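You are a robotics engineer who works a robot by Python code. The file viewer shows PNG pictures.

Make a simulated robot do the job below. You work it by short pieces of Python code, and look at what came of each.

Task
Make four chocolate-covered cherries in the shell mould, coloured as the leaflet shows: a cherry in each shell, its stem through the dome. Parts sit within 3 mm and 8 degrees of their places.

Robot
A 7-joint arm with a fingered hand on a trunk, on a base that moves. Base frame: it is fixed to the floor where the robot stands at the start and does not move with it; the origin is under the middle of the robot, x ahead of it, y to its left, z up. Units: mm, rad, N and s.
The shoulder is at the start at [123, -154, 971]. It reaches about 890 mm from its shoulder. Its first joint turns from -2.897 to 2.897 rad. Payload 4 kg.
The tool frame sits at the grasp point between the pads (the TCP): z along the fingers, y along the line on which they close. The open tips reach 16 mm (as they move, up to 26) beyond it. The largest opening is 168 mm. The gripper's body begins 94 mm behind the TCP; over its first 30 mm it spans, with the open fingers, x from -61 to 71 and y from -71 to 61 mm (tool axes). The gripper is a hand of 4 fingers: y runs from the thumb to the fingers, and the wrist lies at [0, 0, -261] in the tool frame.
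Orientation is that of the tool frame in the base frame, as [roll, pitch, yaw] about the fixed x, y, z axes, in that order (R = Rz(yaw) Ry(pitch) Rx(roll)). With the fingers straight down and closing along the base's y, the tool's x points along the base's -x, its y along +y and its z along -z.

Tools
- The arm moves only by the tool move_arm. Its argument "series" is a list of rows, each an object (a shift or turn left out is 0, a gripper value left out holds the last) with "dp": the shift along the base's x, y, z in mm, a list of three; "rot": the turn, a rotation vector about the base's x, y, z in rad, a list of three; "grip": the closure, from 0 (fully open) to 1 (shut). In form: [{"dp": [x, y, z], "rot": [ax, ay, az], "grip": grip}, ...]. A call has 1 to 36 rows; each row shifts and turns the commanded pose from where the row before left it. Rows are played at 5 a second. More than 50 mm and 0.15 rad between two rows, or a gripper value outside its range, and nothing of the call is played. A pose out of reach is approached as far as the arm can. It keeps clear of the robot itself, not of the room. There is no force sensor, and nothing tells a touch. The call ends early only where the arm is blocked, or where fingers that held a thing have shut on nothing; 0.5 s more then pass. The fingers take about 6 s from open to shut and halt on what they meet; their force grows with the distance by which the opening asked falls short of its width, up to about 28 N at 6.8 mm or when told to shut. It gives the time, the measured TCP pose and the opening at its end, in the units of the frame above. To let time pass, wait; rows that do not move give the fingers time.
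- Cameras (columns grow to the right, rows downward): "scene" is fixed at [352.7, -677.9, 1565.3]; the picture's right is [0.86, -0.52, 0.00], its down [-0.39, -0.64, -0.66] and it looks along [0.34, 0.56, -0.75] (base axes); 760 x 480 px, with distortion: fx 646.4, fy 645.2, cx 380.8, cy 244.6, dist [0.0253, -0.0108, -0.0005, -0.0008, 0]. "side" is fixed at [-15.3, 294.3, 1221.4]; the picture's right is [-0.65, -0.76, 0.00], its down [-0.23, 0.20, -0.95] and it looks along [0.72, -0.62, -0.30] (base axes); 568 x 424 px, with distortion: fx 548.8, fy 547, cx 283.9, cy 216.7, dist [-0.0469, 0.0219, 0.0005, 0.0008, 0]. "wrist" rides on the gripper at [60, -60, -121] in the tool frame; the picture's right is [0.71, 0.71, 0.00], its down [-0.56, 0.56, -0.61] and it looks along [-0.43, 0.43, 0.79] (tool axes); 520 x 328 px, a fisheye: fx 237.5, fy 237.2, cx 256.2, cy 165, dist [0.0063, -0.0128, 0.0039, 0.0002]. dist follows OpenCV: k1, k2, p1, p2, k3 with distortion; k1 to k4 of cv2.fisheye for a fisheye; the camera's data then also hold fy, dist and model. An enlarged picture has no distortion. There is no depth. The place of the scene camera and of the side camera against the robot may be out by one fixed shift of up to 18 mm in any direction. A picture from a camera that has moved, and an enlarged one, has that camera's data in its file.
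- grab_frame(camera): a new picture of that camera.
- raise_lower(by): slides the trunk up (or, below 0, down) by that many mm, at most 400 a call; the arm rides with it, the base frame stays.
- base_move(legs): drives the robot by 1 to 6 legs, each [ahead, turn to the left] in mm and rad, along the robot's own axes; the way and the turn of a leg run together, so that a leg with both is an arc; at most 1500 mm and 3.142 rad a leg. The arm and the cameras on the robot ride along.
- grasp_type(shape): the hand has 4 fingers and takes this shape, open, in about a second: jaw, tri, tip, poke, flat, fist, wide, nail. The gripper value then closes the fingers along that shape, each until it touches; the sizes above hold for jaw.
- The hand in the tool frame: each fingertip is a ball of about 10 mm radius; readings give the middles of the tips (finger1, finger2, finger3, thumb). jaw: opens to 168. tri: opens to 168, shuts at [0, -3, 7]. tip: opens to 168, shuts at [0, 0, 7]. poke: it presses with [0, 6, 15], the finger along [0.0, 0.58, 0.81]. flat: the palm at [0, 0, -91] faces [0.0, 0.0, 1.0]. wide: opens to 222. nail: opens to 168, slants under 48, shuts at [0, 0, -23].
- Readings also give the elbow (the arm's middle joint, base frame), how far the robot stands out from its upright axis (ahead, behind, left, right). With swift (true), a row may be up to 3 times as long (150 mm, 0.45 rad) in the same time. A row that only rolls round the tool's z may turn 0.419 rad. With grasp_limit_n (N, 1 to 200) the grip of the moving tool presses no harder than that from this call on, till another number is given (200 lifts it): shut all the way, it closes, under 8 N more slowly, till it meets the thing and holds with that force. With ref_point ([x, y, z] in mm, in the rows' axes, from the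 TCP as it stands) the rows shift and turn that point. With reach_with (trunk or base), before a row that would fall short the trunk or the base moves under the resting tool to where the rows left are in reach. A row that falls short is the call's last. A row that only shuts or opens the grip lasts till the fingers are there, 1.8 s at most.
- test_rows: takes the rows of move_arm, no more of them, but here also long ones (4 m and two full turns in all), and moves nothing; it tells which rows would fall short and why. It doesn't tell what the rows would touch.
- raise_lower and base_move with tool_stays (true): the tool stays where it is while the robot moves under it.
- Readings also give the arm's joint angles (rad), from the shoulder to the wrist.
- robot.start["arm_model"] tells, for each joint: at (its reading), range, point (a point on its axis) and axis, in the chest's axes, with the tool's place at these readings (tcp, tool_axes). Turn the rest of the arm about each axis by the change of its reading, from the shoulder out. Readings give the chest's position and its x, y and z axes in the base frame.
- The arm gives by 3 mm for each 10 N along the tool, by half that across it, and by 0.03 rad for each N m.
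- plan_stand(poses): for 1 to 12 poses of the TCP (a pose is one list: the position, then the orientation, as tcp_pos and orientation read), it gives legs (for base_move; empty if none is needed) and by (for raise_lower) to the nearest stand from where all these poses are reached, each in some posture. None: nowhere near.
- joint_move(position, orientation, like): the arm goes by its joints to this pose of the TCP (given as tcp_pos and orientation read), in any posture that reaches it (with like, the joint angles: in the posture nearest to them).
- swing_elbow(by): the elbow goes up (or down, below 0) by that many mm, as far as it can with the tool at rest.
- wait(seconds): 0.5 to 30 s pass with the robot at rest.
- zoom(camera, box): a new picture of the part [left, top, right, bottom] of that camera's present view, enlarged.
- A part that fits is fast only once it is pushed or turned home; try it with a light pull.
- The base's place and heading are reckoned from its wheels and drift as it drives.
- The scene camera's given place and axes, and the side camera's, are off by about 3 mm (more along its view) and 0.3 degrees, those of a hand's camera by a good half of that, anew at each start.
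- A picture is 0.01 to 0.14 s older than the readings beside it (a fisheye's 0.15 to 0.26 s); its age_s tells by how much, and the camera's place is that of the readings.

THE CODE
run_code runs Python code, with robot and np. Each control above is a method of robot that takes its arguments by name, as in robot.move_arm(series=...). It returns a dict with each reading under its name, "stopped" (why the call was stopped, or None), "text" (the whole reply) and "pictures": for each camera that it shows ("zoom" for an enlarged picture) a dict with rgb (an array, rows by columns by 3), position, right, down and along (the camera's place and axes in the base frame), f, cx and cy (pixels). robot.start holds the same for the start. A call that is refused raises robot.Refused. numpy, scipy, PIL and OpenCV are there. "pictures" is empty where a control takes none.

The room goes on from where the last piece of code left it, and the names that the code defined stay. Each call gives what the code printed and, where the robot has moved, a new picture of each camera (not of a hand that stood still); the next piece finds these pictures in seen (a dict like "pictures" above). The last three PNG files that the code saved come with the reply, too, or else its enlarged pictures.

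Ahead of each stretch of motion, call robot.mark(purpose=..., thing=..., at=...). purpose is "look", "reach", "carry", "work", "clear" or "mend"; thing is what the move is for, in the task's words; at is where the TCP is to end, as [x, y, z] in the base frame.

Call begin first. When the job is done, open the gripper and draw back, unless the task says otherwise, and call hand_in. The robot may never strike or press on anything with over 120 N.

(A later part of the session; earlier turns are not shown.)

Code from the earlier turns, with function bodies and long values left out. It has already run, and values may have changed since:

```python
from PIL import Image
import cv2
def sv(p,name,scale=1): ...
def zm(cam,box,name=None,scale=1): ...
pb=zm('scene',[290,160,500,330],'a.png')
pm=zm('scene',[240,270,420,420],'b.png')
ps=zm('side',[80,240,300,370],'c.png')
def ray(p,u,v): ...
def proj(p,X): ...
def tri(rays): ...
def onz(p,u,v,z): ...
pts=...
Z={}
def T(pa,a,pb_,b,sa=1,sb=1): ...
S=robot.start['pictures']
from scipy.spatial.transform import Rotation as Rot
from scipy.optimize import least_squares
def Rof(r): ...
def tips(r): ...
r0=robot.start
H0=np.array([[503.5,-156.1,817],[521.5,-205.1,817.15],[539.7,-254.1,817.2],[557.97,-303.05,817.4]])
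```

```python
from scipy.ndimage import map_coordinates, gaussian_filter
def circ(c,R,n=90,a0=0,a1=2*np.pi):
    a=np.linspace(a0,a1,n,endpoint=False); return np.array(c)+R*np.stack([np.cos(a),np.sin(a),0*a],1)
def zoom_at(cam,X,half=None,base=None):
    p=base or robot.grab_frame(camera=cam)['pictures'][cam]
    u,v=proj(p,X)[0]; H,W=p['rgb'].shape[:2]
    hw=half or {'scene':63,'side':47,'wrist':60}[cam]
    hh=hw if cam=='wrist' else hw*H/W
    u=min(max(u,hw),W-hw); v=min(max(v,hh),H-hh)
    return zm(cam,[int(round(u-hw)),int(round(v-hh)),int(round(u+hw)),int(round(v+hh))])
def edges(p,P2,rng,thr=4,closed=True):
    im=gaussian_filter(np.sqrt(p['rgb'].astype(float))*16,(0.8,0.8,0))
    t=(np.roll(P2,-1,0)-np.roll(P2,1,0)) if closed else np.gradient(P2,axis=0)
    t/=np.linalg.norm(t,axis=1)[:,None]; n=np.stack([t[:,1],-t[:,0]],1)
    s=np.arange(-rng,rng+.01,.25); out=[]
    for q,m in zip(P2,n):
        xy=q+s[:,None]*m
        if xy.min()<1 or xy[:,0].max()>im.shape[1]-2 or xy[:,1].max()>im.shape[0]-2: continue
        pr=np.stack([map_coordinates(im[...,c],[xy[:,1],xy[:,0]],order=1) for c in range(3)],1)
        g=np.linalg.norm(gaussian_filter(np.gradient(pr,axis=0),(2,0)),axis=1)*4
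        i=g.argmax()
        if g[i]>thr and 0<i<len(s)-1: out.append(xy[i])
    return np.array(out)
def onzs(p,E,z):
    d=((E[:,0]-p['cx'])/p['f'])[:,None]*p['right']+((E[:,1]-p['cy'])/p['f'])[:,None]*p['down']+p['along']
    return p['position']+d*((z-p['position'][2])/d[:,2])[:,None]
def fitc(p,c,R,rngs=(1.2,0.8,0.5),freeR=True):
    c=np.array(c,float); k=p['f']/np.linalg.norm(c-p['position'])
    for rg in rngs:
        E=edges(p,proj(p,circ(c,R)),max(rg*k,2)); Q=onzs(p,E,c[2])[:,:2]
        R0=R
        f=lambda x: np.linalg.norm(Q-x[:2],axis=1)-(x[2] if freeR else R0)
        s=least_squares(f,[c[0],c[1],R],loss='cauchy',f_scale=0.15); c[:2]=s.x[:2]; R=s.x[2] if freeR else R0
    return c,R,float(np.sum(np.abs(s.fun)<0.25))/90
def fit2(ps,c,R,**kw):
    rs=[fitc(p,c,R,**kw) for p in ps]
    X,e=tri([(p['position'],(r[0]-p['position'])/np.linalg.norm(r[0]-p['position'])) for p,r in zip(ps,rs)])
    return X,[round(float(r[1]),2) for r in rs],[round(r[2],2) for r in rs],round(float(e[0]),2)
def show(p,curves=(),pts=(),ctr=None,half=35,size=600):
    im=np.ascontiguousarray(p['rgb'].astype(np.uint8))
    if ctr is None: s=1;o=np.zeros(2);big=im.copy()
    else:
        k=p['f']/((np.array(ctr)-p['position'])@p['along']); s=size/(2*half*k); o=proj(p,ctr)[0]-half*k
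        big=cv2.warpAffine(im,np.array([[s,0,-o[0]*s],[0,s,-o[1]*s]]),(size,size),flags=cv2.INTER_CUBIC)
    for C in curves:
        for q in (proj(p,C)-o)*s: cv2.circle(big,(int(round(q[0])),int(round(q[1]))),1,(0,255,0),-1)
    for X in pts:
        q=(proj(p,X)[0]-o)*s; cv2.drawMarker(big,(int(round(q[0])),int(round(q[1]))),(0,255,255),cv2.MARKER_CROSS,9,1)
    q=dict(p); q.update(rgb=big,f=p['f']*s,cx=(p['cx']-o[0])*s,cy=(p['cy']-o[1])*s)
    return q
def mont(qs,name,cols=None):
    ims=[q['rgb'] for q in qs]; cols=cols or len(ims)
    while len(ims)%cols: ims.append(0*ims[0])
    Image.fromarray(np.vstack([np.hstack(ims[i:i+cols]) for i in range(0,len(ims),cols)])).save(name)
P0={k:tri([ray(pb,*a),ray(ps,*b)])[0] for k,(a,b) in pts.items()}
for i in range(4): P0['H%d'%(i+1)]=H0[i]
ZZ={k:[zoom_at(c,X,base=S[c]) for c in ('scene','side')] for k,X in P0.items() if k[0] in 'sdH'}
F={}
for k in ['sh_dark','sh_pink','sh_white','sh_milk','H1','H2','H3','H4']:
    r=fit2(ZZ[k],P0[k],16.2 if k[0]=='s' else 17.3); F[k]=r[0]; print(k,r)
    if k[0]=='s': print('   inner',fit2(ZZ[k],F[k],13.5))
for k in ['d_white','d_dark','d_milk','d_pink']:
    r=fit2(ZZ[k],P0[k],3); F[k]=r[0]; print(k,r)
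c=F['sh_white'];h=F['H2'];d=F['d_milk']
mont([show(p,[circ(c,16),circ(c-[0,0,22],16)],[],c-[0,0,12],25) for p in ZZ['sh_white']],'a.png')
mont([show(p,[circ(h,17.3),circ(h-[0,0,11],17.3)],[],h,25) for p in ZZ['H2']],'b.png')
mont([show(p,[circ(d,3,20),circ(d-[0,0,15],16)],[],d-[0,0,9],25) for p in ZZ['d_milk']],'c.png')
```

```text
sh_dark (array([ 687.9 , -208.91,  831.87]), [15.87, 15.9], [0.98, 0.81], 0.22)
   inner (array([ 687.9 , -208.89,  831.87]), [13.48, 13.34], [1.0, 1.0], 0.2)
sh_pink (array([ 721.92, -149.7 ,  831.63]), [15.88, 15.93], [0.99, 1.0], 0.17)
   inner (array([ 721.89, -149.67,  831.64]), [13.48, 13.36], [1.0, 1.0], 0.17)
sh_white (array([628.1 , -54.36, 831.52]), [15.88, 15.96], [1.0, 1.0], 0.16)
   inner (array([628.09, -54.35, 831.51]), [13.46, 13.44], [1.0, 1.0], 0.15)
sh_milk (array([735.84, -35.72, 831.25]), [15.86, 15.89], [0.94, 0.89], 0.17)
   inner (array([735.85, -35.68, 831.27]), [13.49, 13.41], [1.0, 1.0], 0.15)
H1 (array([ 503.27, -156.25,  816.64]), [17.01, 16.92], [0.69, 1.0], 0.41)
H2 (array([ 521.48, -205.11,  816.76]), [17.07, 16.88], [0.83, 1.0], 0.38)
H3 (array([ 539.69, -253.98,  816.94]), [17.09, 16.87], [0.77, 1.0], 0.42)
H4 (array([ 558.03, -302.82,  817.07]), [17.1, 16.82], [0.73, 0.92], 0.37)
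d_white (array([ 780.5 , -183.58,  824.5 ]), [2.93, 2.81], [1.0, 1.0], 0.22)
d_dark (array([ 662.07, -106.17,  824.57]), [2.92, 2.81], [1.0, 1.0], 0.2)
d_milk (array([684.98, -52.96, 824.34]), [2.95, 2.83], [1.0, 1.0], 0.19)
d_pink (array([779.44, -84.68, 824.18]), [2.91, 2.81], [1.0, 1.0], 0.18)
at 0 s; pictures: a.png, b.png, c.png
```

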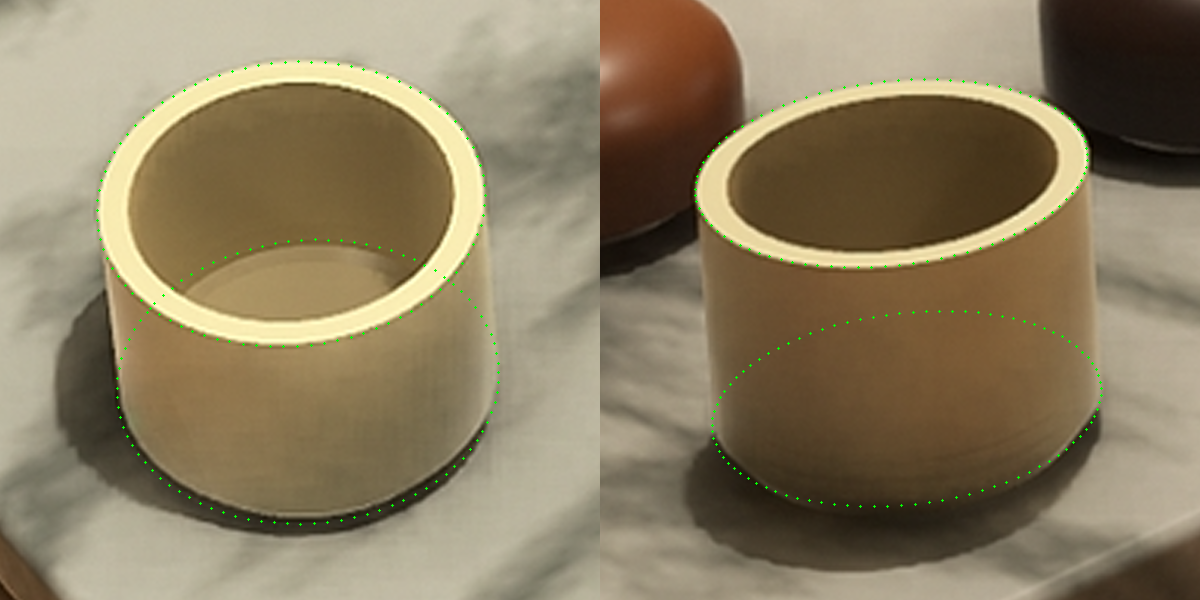

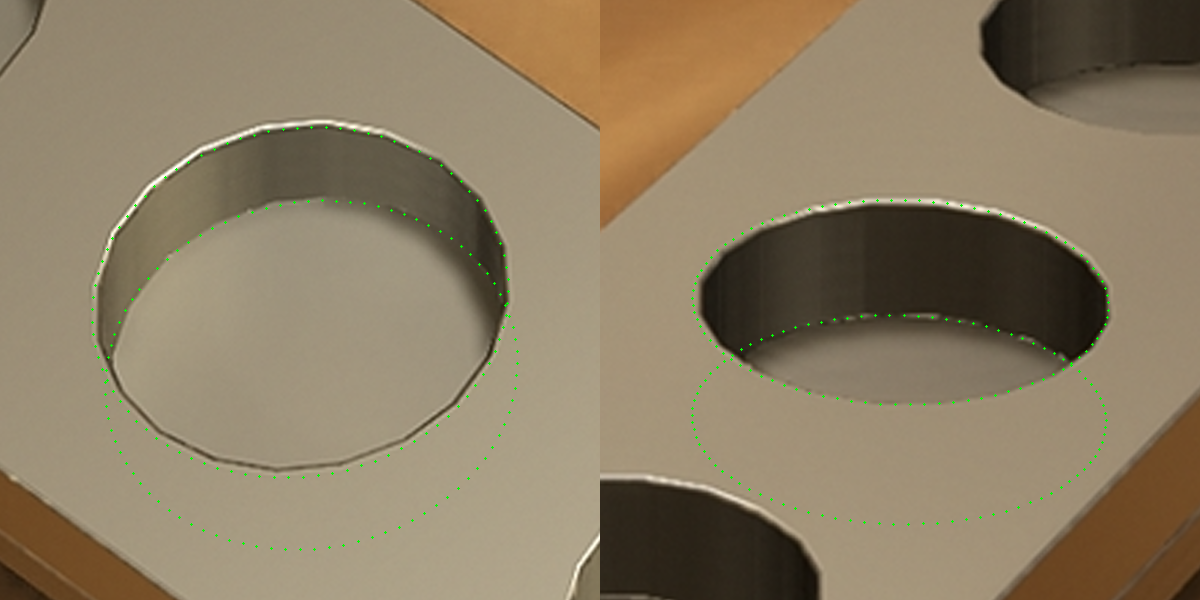

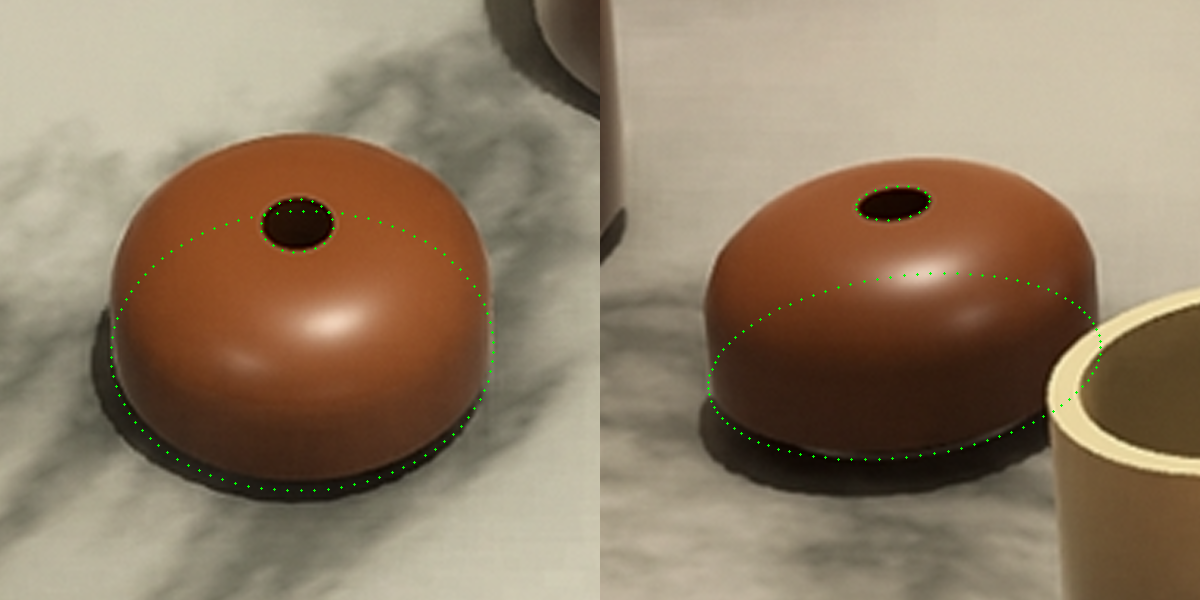

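```python
for k in 'ABCD': F['ch'+k]=P0['ch'+k]; F['stem'+k]=P0['stem'+k]
ZB=805.5
def finger_pts(c,ang,r,zc):
    out=[]
    for j in range(4):
        a=ang+j*np.pi/2; u=np.array([np.cos(a),np.sin(a)])
        for h in np.arange(0,60,5): out.append([*(np.array(c[:2])+u*(r+h*0.42)),zc+h])
    return np.array(out)
def clear(c,ang,r,zc,obs):
    Q=finger_pts(c,ang,r,zc); m=99
    for k in obs:
        cyl=[(16,831.6)] if k[:2]=='sh' else [(16,822)] if k[0]=='d' else [(11.5,826),(2,860)]
        for R,top in cyl:
            dr=np.maximum(np.linalg.norm(Q[:,:2]-F[k][:2],axis=1)-R,0); dz=np.maximum(Q[:,2]-top,0)
            m=min(m,np.hypot(dr,dz).min()-10.5)
    return m
order=['sh_dark','sh_pink','sh_white','sh_milk','chD','chC','chB','chA','d_white','d_dark','d_milk','d_pink']
angs=np.arange(-65,21,10)
print('ang',angs)
for i,k in enumerate(order):
    r,zc=(32,827) if k[0]=='s' else (20,850) if k[0]=='c' else (32,816)
    print(k,np.array([clear(F[k],np.radians(a),r,zc,order[i+1:]) for a in angs]).round(0))
print('counter corner',T(S['side'],(490,252),S['wrist'],(181,37)))
def rel(X,leg):
    s,t=leg; o=np.array([s*np.sin(t)/t,s*(1-np.cos(t))/t,0]) if abs(t)>1e-6 else np.array([s,0,0])
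    return Rot.from_rotvec([0,0,-t]).apply(np.array(X)-o)
for leg in [(100,0),(120,-0.3),(140,-0.3)]:
    way=[(688,-202,930),(688,-202,838),(688,-202,910),(503,-149,900),(503,-149,838),(503,-149,900),(780,-19,920),(780,-19,850),(780,-19,920),(558,-296,920),(558,-296,838),(558,-296,920),(780,-177,920),(780,-177,828),(780,-177,900),(503,-149,920),(503,-149,850)]
    cur=np.array(r0['tcp_pos']);rows=[]
    for X in way:
        Y=rel(X,leg);rows.append({'dp':list(Y-cur)});cur=Y
    rows[0]['rot']=[0,0,-0.43-leg[1]]
    t=robot.test_rows(series=rows);print(leg,t['text'])
print(t.keys())
```

```text
ang [-65 -55 -45 -35 -25 -15  -5   5  15]
sh_dark [ -8.  -4.   0.   6.   2.  -3.  -7. -10. -10.]
sh_pink [ -8.  -5.  -0.   5.   6.   1.  -4.  -7. -10.]
sh_white [ 5.  4.  6.  9.  6.  2.  0. -0.  1.]
sh_milk [ -6.  -2.   3.   8.   6.   1.  -4.  -7. -10.]
chD [49. 51. 55. 58. 57. 53. 50. 48. 48.]
chC [21. 22. 24. 25. 25. 23. 22. 21. 21.]
chB [21. 21. 22. 24. 23. 23. 22. 21. 21.]
chA [28. 29. 31. 29. 27. 26. 26. 26. 26.]
d_white [40. 45. 51. 45. 40. 37. 34. 34. 36.]
d_dark [13.  7.  2. -2. -3. -3.  0.  5. 11.]
d_milk [51. 47. 41. 38. 35. 35. 37. 40. 45.]
d_pink [99 99 99 99 99 99 99 99 99]
counter corner (array([ 370.87, -451.38,  917.87]), np.float64(0.3))
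(100, 0) every row is in reach
fingertips at the last pose, as now bent (base frame): [[319.0, -110.0, 843.0], [442.0, -64.0, 843.0], [488.0, -188.0, 843.0], [365.0, -233.0, 843.0]]
(120, -0.3) every row is in reach
fingertips at the last pose, as now bent (base frame): [[315.0, 1.0, 843.0], [419.0, 81.0, 843.0], [499.0, -23.0, 843.0], [395.0, -103.0, 843.0]]
(140, -0.3) every row is in reach
fingertips at the last pose, as now bent (base frame): [[295.0, -2.0, 843.0], [399.0, 78.0, 843.0], [479.0, -26.0, 843.0], [375.0, -106.0, 843.0]]
dict_keys(['stopped', 'text', 'every row is in reach', 'fingertips at the last pose, as now bent (base frame)', 'pictures'])
at 0 s; pictures: scene, wrist, side
```

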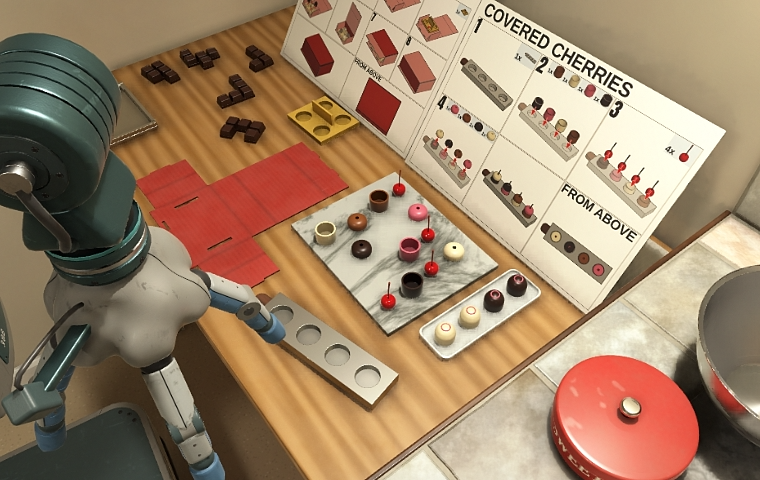

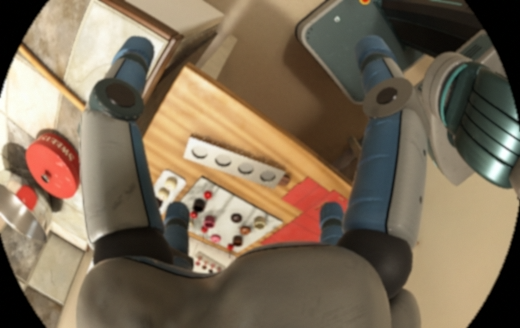

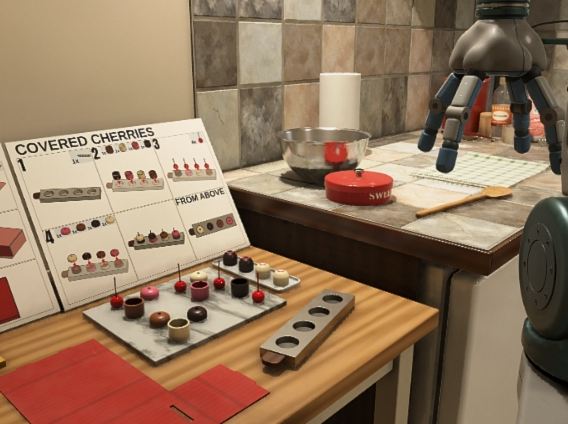

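```python
robot.mark(purpose='reach',thing='white shell',at=[629,-48,840])
r=robot.base_move(legs=[[110,-0.2]]);print(r['text'])
```

```text
t: 1.4
tcp_pos: [379.4, -419.4, 1089.6]
orientation: [-3.142, -0.001, 2.944]
width: 167.9
shape: jaw
fingertips: [[92.6, -0.2, 7.5], [0.6, 93.3, 6.8], [-92.3, -0.5, 7.5], [0.0, -92.9, 6.1]]
joint angles: [1.182, -0.377, -0.091, 1.662, -0.342, 1.571, -2.033]
elbow: [204.3, -196.9, 1316.6]
trunk travel left (down, up): [-535.0, 55.0]
robot x, y, heading: [109.7, -10.6, -0.197]
stands out: [450.0, 263.0, 267.0, 453.0]
chest position: [109.6, -10.3, 1050.4]
chest axes: [[0.9805, -0.1966, -0.0004], [0.1966, 0.9805, 0.0002], [0.0003, -0.0003, 1.0]]
at 1 s; pictures: scene, wrist, side
```

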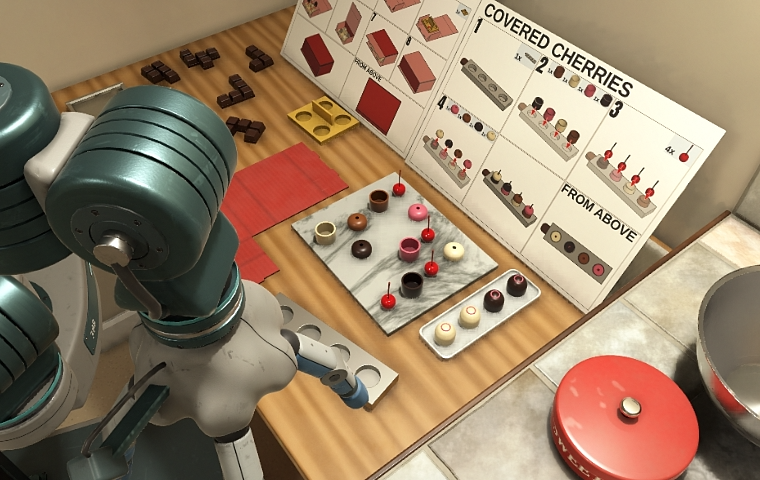

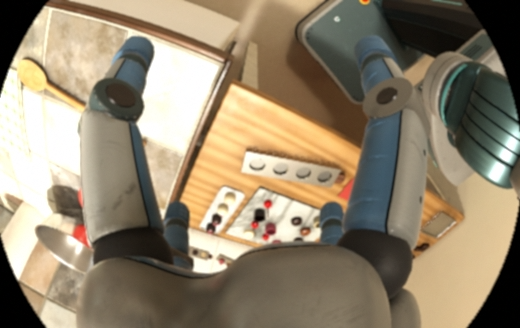

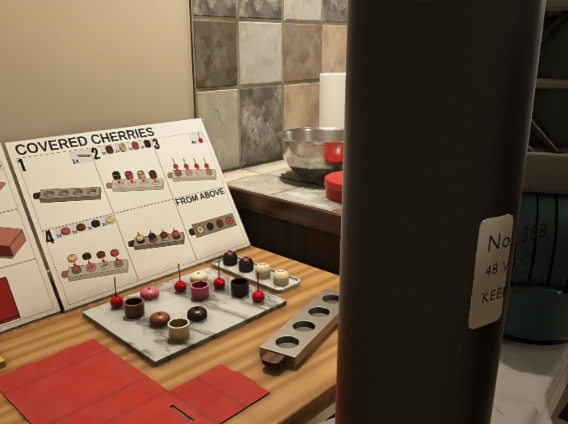

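```python
st={'r':r,'cmd':np.array(r['tcp_pos'],float),'R':Rof(r),'g':0.0}
def Ryaw(deg): return Rot.from_euler('xyz',[np.pi,0,np.pi+np.radians(deg)]).as_matrix()
def path(W,blend=30):
    W=[np.array(w,float) for w in W]; out=[W[0]]
    for i in range(1,len(W)-1):
        a,b,c=W[i-1],W[i],W[i+1]; la=np.linalg.norm(b-a); lc=np.linalg.norm(c-b)
        bl=blend[i-1] if isinstance(blend,(list,tuple)) else blend
        p=b+(a-b)/la*min(bl,la*(0.5 if i>1 else 0.95)); q=b+(c-b)/lc*min(bl,lc*(0.5 if i<len(W)-2 else 0.95))
        for t in np.linspace(0,1,12): out.append((1-t)**2*p+2*t*(1-t)*b+t*t*q)
    out.append(W[-1]); return np.array(out)
def plan(W,yaw=None,g=None,step=32,n=None,blend=30,gspan=(0,1),yspan=(0,1),R=None):
    Pp=path([st['cmd']]+list(W),blend); s=np.r_[0,np.cumsum(np.linalg.norm(np.diff(Pp,axis=0),axis=1))]
    n=n or min(36,max(2,int(np.ceil(s[-1]/step))+3))
    v=np.minimum(np.minimum(np.arange(1,n+1),np.arange(n,0,-1)),4).astype(float); u=np.r_[0,np.cumsum(v)/v.sum()]
    Q=np.stack([np.interp(u*s[-1],s,Pp[:,i]) for i in range(3)],1)
    R1=R if R is not None else (st['R'] if yaw is None else Ryaw(yaw)); rv=Rot.from_matrix(R1@st['R'].T).as_rotvec()
    uy=np.clip((u-yspan[0])/(yspan[1]-yspan[0]),0,1)
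    rows=[]
    for i in range(n):
        row={'dp':[float(x) for x in Q[i+1]-Q[i]],'rot':[float(x) for x in rv*(uy[i+1]-uy[i])]}
        if g is not None and u[i]>=gspan[0]: row['grip']=float(g)
        rows.append(row)
    return rows,Q[-1],R1
def rep(r):
    print('t',r['t'],'tcp',r['tcp_pos'],'cmd',st['cmd'],'ori',r['orientation'],'w',r['width'],'stopped',r['stopped']); print('  tips',r['fingertips'],'q',r['joint angles'],'chest',r['chest position'])
def go(W,yaw=None,g=None,lim=None,**kw):
    rows,end,R1=plan(W,yaw,g,**kw)
    r=robot.move_arm(series=rows,**({'grasp_limit_n':lim} if lim else {}))
    st.update(r=r,cmd=end,R=R1); 
    if g is not None: st['g']=g
    rep(r)
    if r['stopped']: print(r['text']); raise RuntimeError('stopped')
    return r
def grip(g,lim=None,n=1):
    r=robot.move_arm(series=[{'grip':float(g)}]*n,**({'grasp_limit_n':lim} if lim else {})); st.update(r=r,g=g); rep(r); return r
def gw(w): return 1-w/168
Wl=[]
Wl.append((r,zm('wrist',[200,130,340,250])))
rows,_,_=plan([[629,-48,940],[629,-48,885]],-33,gw(46),n=24,blend=60)
print(robot.test_rows(series=rows)['text'])
robot.mark(purpose='reach',thing='white shell',at=[629,-48,840])
r=go([[629,-48,940],[629,-48,885]],-33,gw(46),n=24,blend=60)
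```

```text
every row is in reach
fingertips at the last pose, as now bent (base frame): [[551.0, 2.0, 880.0], [679.0, 29.0, 880.0], [707.0, -100.0, 880.0], [578.0, -127.0, 880.0]]
t 6.6 tcp [629.4, -49.6, 886.8] cmd [629. -48. 885.] ori [-3.141, 0.004, 2.566] w 46.2 stopped None
  tips [[32.1, 0.1, 5.7], [-0.4, 31.4, 5.8], [-32.3, 0.5, 6.2], [0.7, -32.6, 6.8]] q [0.342, -0.726, 0.173, 2.091, 0.005, 0.876, -0.815] chest [110.0, -10.6, 1051.3]
at 7 s; pictures: scene, wrist, side, 065_zoom.png
```

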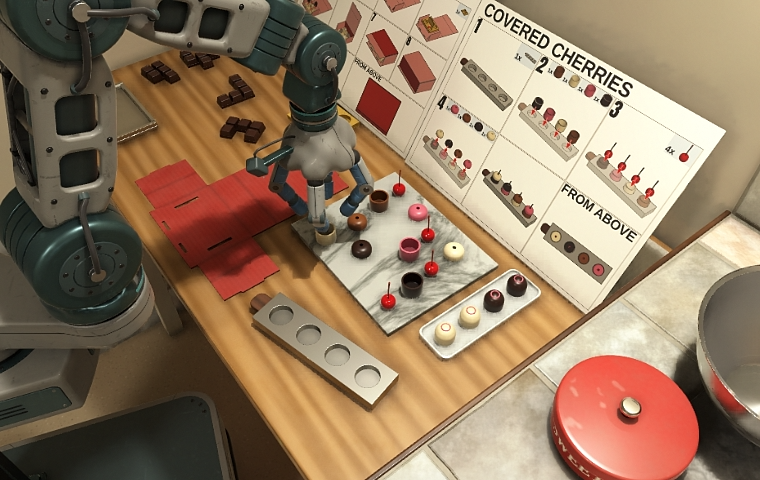

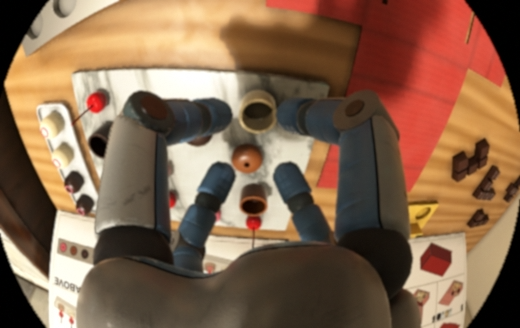

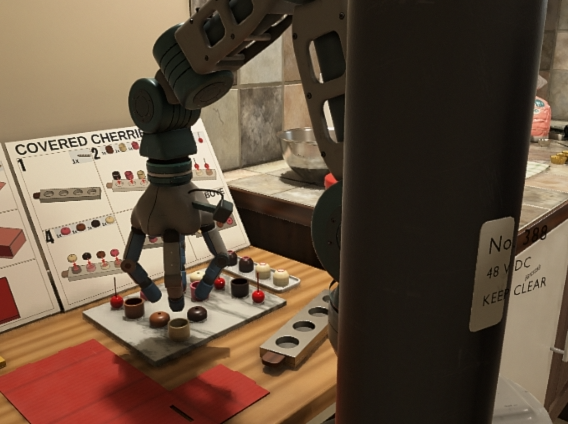

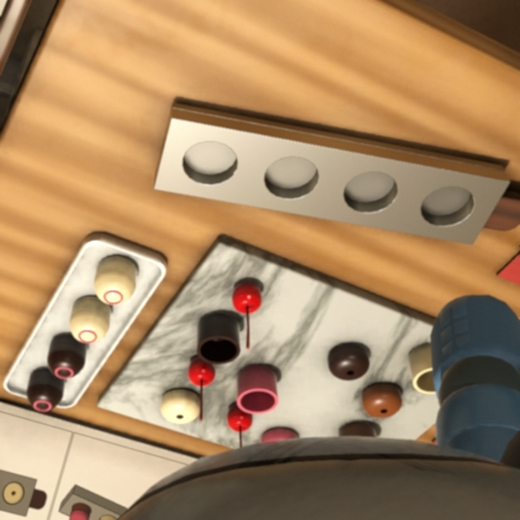

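```python
OFF=np.array([1,6.5,-1.5])  # robot = fixed-camera frame + OFF
def shifted(p,off):
    q=dict(p);q['position']=np.array(p['position'])-off;return q
pw=zm('wrist',[196,85,316,220])
pws=shifted(pw,OFF)
tcp=np.array(r['tcp_pos'])
zs=[zoom_at(c,tcp-OFF-[0,0,10],base=S[c]) for c in ('scene','side')]
mont([show(p,[],tips(r)-OFF,tcp-OFF-[0,0,10],60,700) for p in zs],'a.png')
q=show(pws,[circ(F['sh_white'],16,40),circ(F['sh_milk'],16,30),circ(F['d_milk'],3,8)],tips(r)-OFF);sv(q,'b.png',2)
print(pw['f'],pw['rgb'].shape,pw['position'])
pw2=zm('wrist',[176,60,336,220]);sv(show(pw2,[],tips(r)),'c.png',2)
```

```text
867.3 (520, 520, 3) [ 544.9  -67.6 1008.2]
at 7 s; pictures: a.png, b.png, c.png
```

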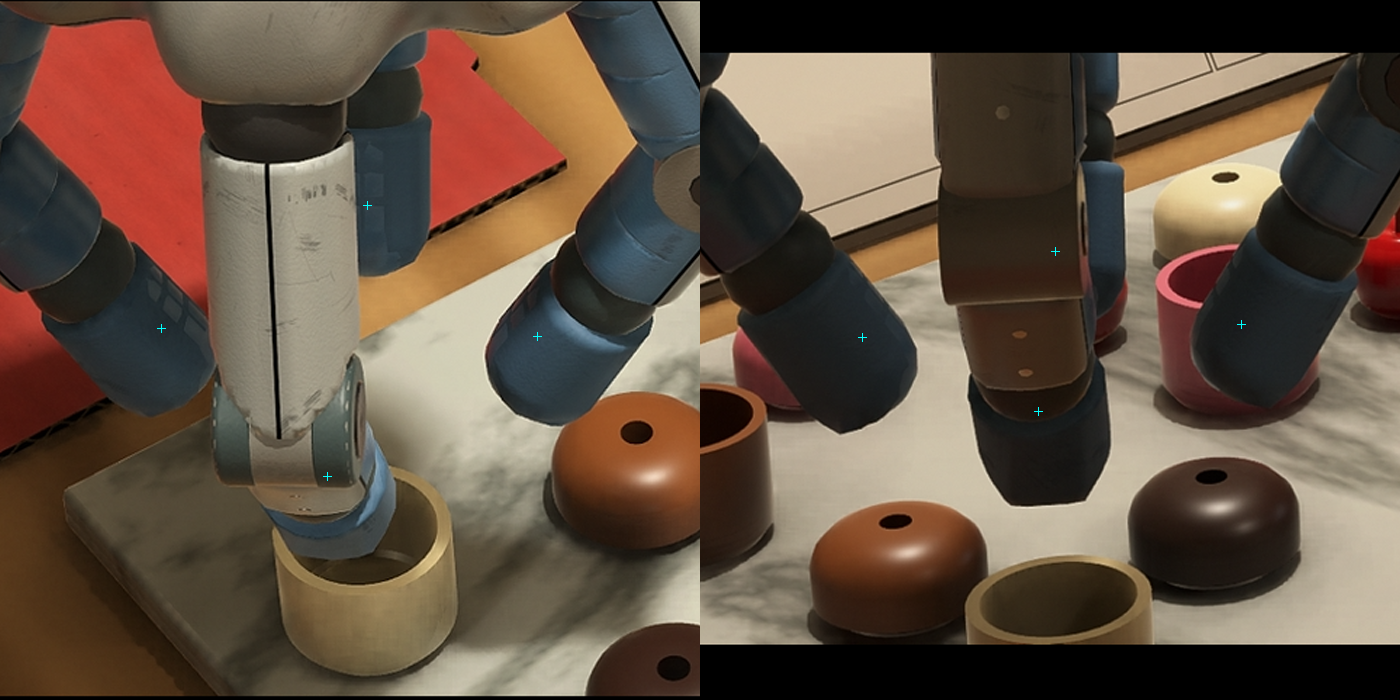

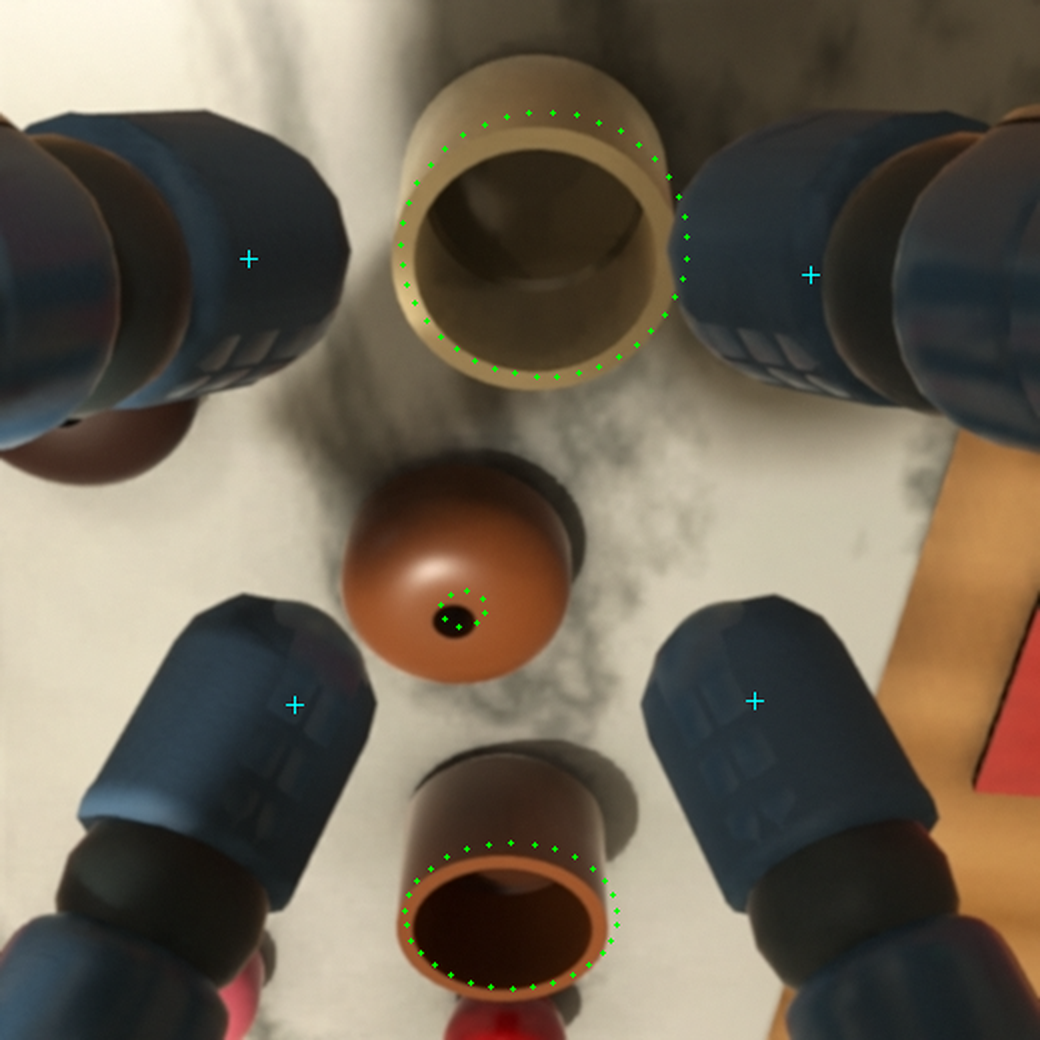

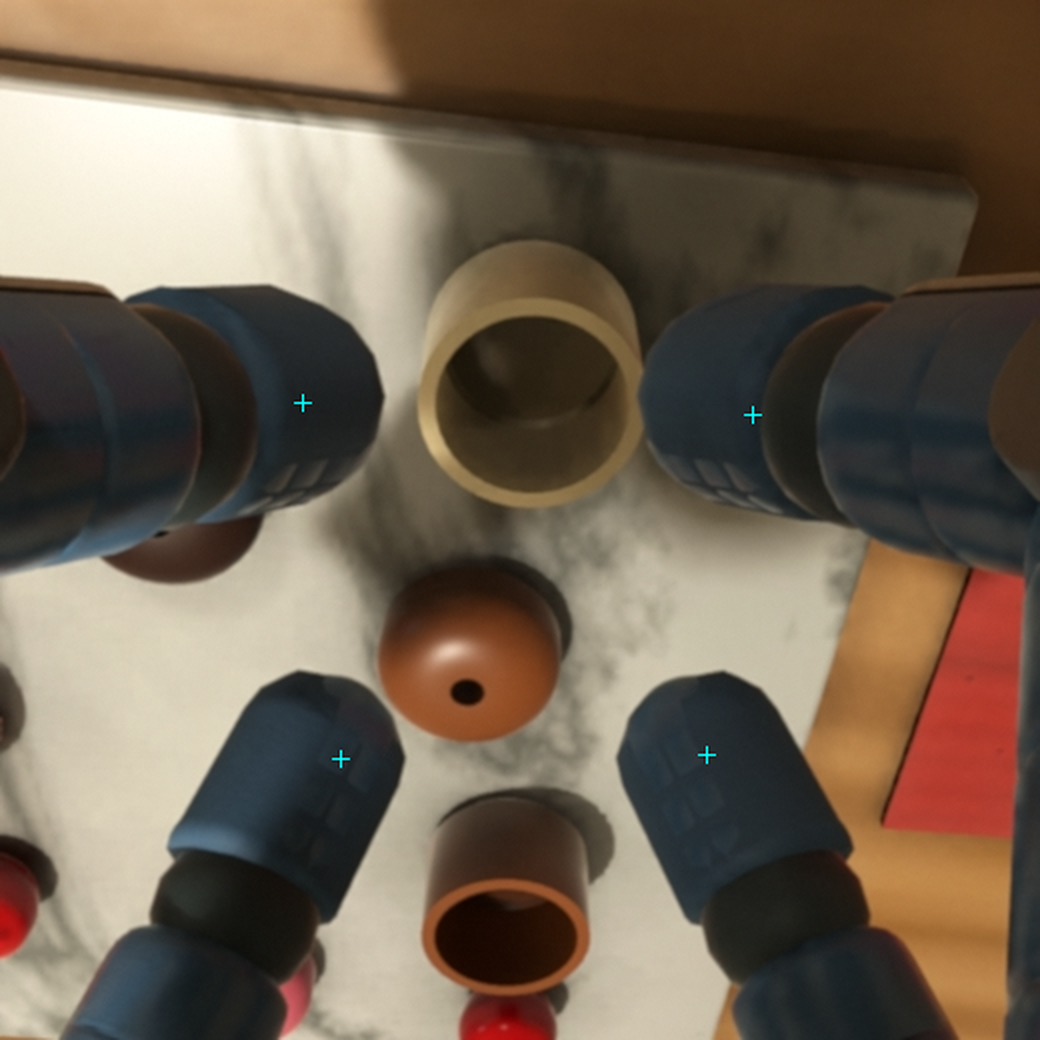

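```python
RAD=lambda k: 13.47 if k[:2]=='sh' else 2.88 if k[0]=='d' else 17.0
def wfeat(keys,off,save=None,rngs=(2.0,1.0,0.5),Fd=None):
    Fd=Fd or F
    base=shifted(robot.grab_frame(camera='wrist')['pictures']['wrist'],off); out=[];qs=[]
    for k in keys:
        p=zoom_at('wrist',Fd[k],half=43,base=base); q=shifted(p,off)
        c,R,ok=fitc(q,Fd[k],RAD(k),rngs=rngs,freeR=False)
        c,R,ok=fitc(q,c,RAD(k),rngs=(0.5,),freeR=True)
        d=c-q['position']; out.append((k,p,d/np.linalg.norm(d),R,ok)); print(k,c-Fd[k],round(R,2),round(ok,2))
        qs.append(show(q,[circ(c,R,36)],[],Fd[k],25,400))
    if save: mont(qs,save,min(3,len(qs)))
    return out
o=wfeat(['sh_white','sh_milk','d_milk','H2','H3','H4'],OFF,'a.png')
C,e=tri([(F[k],d) for k,p,d,R,ok in o if ok>0.4]); print('cam',C,np.array(e),'OFF',o[0][1]['position']-C)
for rr,p in [(r0,Z['w1'])]+Wl:
    rs=[]
    for k in ['H1','H2','H3','H4','sh_pink','sh_dark','d_dark','d_milk']:
        q=shifted(p,OFF); c,R,ok=fitc(q,F[k],RAD(k),rngs=(2.5,1.5,1.2),freeR=False); d=c-q['position']; rs.append((F[k],d/np.linalg.norm(d))); print('  ',k,c-F[k],ok)
    C,e=tri(rs); print(p['position']-C,np.array(e))
```

```text
sh_white [ 1.9  -0.59  0.  ] 13.61 0.98
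sh_milk [0.61 0.19 0.  ] 13.5 0.29
d_milk [ 2.5  -0.74  0.  ] 2.87 1.0
H2 [ 0.84 -1.65  0.  ] 17.21 0.31
H3 [ 1.01 -2.05  0.  ] 17.17 0.87
H4 [ 1.03 -2.64  0.  ] 17.11 0.94
cam [ 542.83  -73.32 1008.13] [0.07 0.22 0.16 0.16] OFF [2.07 5.72 0.07]
   H1 [2.87 0.51 0.  ] 0.5333333333333333
   H2 [2.64 0.22 0.  ] 0.7333333333333333
   H3 [2.51 0.15 0.  ] 0.8333333333333334
   H4 [2.31 0.08 0.  ] 0.8777777777777778
   sh_pink [ 1.18 -0.7   0.  ] 0.32222222222222224
   sh_dark [1.33 0.88 0.  ] 0.2777777777777778
   d_dark [3.33 0.26 0.  ] 0.28888888888888886
   d_milk [ 2.11 -0.64  0.  ] 0.32222222222222224
[ 4.53  7.46 -2.96] [0.43 0.03 0.2  0.46 0.58 0.94 0.88 0.25]
   H1 [0.72 0.05 0.  ] 0.15555555555555556
   H2 [-1.63 -2.46  0.  ] 0.24444444444444444
   H3 [-1.85 -1.45  0.  ] 0.25555555555555554
   H4 [-2.3  -0.21  0.  ] 0.3111111111111111
   sh_pink [2.3  2.41 0.  ] 0.2111111111111111
   sh_dark [3.08 1.22 0.  ] 0.12222222222222222
   d_dark [ 0.87 -0.63  0.  ] 0.2777777777777778
   d_milk [ 0.93 -1.56  0.  ] 0.28888888888888886
[-0.92  4.14  1.17] [1.19 1.68 1.29 2.18 1.9  1.84 0.82 1.76]
at 7 s; pictures: a.png
```

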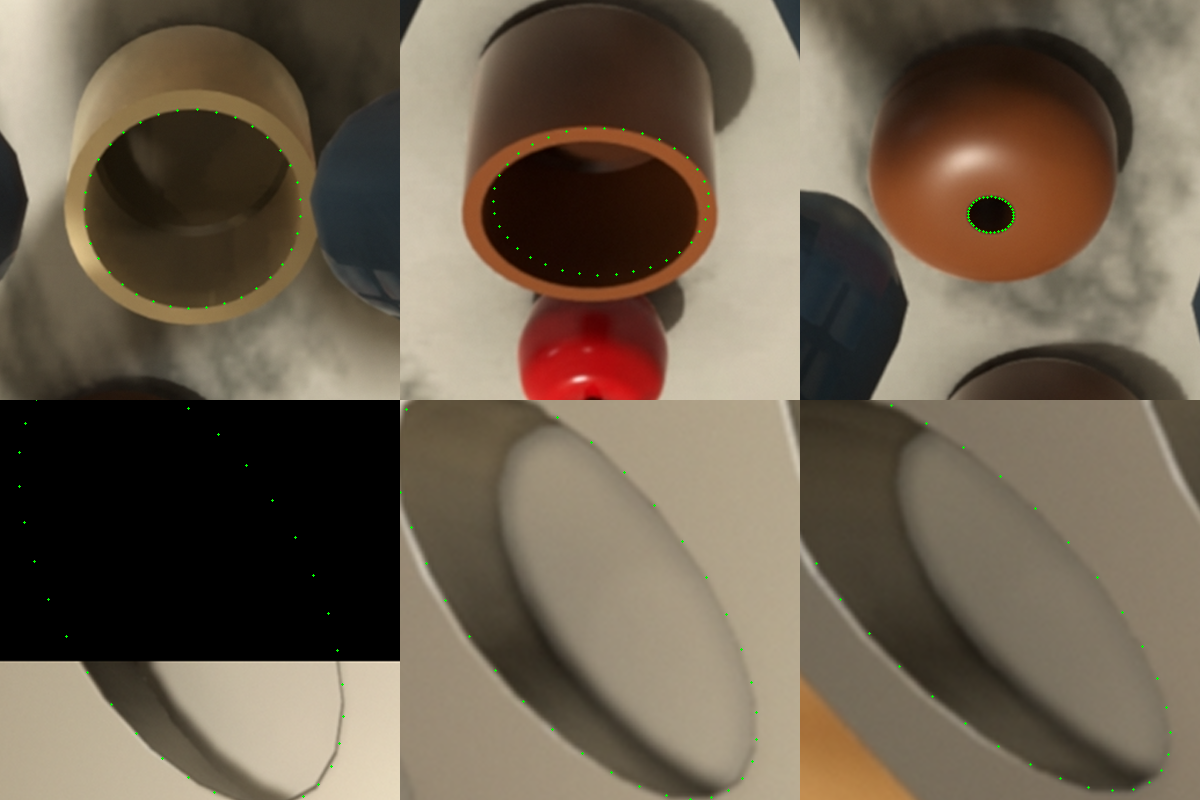

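```python
OFF=np.array([2.1,5.7,0.1])
def bright(q,g=0.55):
    q=dict(q);q['rgb']=(255*(q['rgb']/255.)**g).astype(np.uint8);return q
TP=tips(r)
nom=np.array(r['tcp_pos'])+np.array([[32.1,0,6.2],[0,32.1,6.2],[-32.1,0,6.2],[0,-32.1,6.2]])@Rof(r).T
fw=[show(bright(shifted(zoom_at('wrist',nom[i],half=43),OFF)),[],[nom[i]-OFF],nom[i]-OFF,22,500) for i in range(4)]
mont(fw,'a.png',2)
fs=[show(bright(zs[1]),[],[nom[i]-OFF],nom[i]-OFF,22,500) for i in (0,1,3)]
fc=[show(bright(zs[0]),[],[nom[i]-OFF],nom[i]-OFF,22,500) for i in (0,1,2)]
mont(fs+fc,'b.png',3)
```

```text
at 7 s; pictures: a.png, b.png
```

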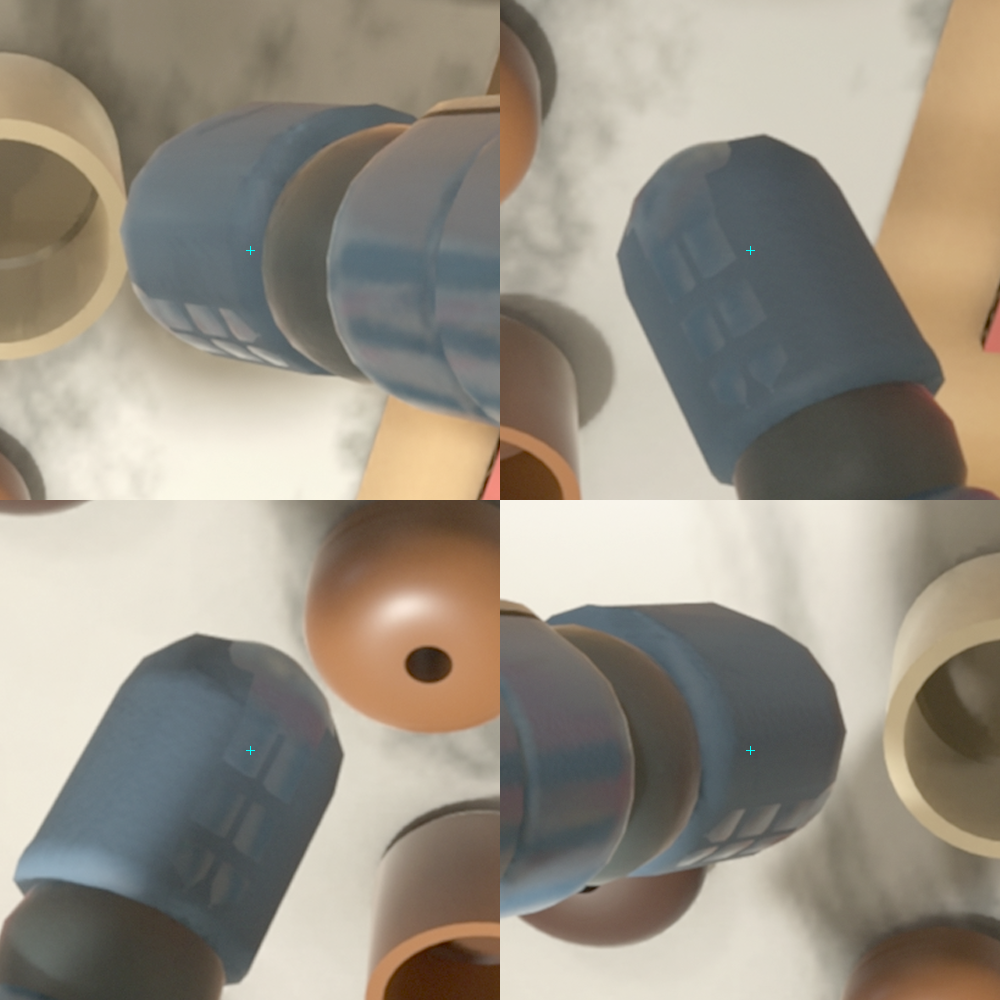

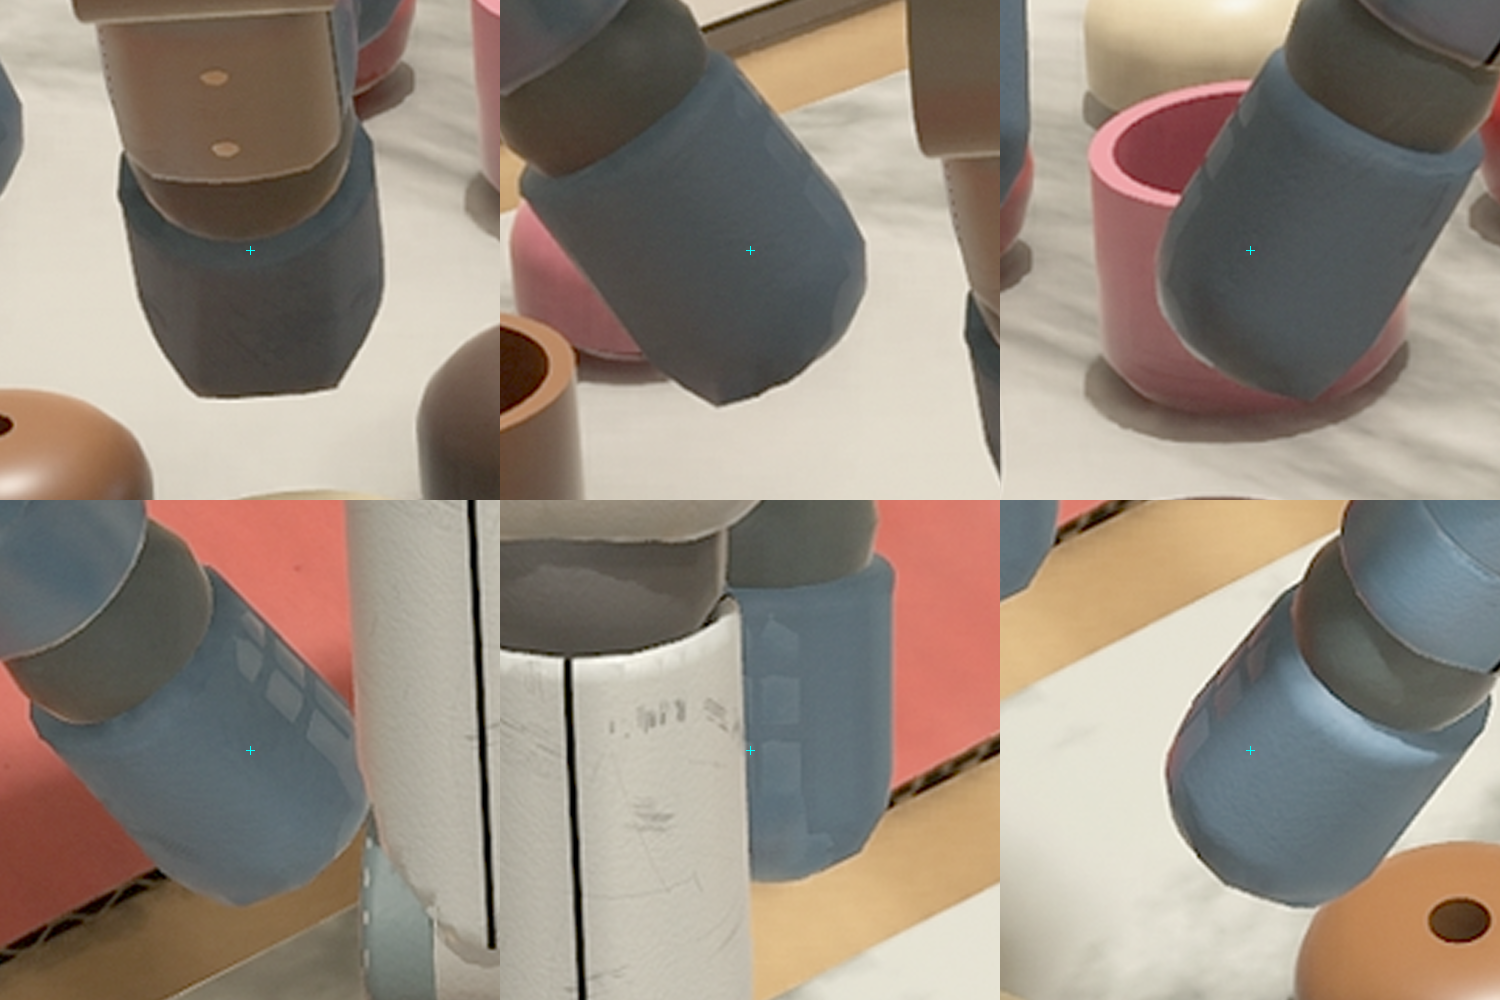

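```python
Rt=Rof(r)
for nm,(pa,a,pb_,b) in {'f1':(fs[0],(337,387),fc[0],(243,406)),'f2':(fs[1],(219,406),fw[1],(265,134)),'f3':(fc[2],(313,407),fw[2],(197,134))}.items():
    X,e=T(pa,a,pb_,b); print(nm,X,e,'tool',(X+OFF-tcp)@Rt)
# board height from its corners
for k,c in {'c1':P0['c1'],'c4':np.array([618.3,-254.7,807])}.items():
    ZZ[k]=[zoom_at(cn,c,base=S[cn]) for cn in ('scene','side')]
qs=[show(bright(p,.7),[],[np.array([618.3,-254.7,807])],[618.3,-254.7,805],15,500) for p in ZZ['c4']]+[show(bright(p,.7),[],[P0['c1']],P0['c1'],15,500) for p in ZZ['c1']]
mont(qs,'a.png',2)
d=F['d_pink']
prof=[(2.9,0),(8,-1),(12,-2.8),(14.7,-5.2),(16,-8),(16,-14),(13,-18)]
mont([show(bright(p,.7),[circ(d+[0,0,z],R_,60) for R_,z in prof],[],d-[0,0,9],20,700) for p in ZZ['d_pink']],'b.png')
mont([show(bright(ZZ[k][1],.5),[],[],F[k]-[0,0,9],20,700) for k in ('d_pink','d_dark')],'c.png')
```

```text
f1 [595.8  -42.88 867.23] 0.23 tool [33.26 -6.72 19.35]
f2 [643.84 -25.   865.87] 1.36 tool [ 2.7  34.44 20.8 ]
f3 [655.88 -79.25 864.61] 0.77 tool [-36.93  -4.52  22.24]
at 7 s; pictures: a.png, b.png, c.png
```

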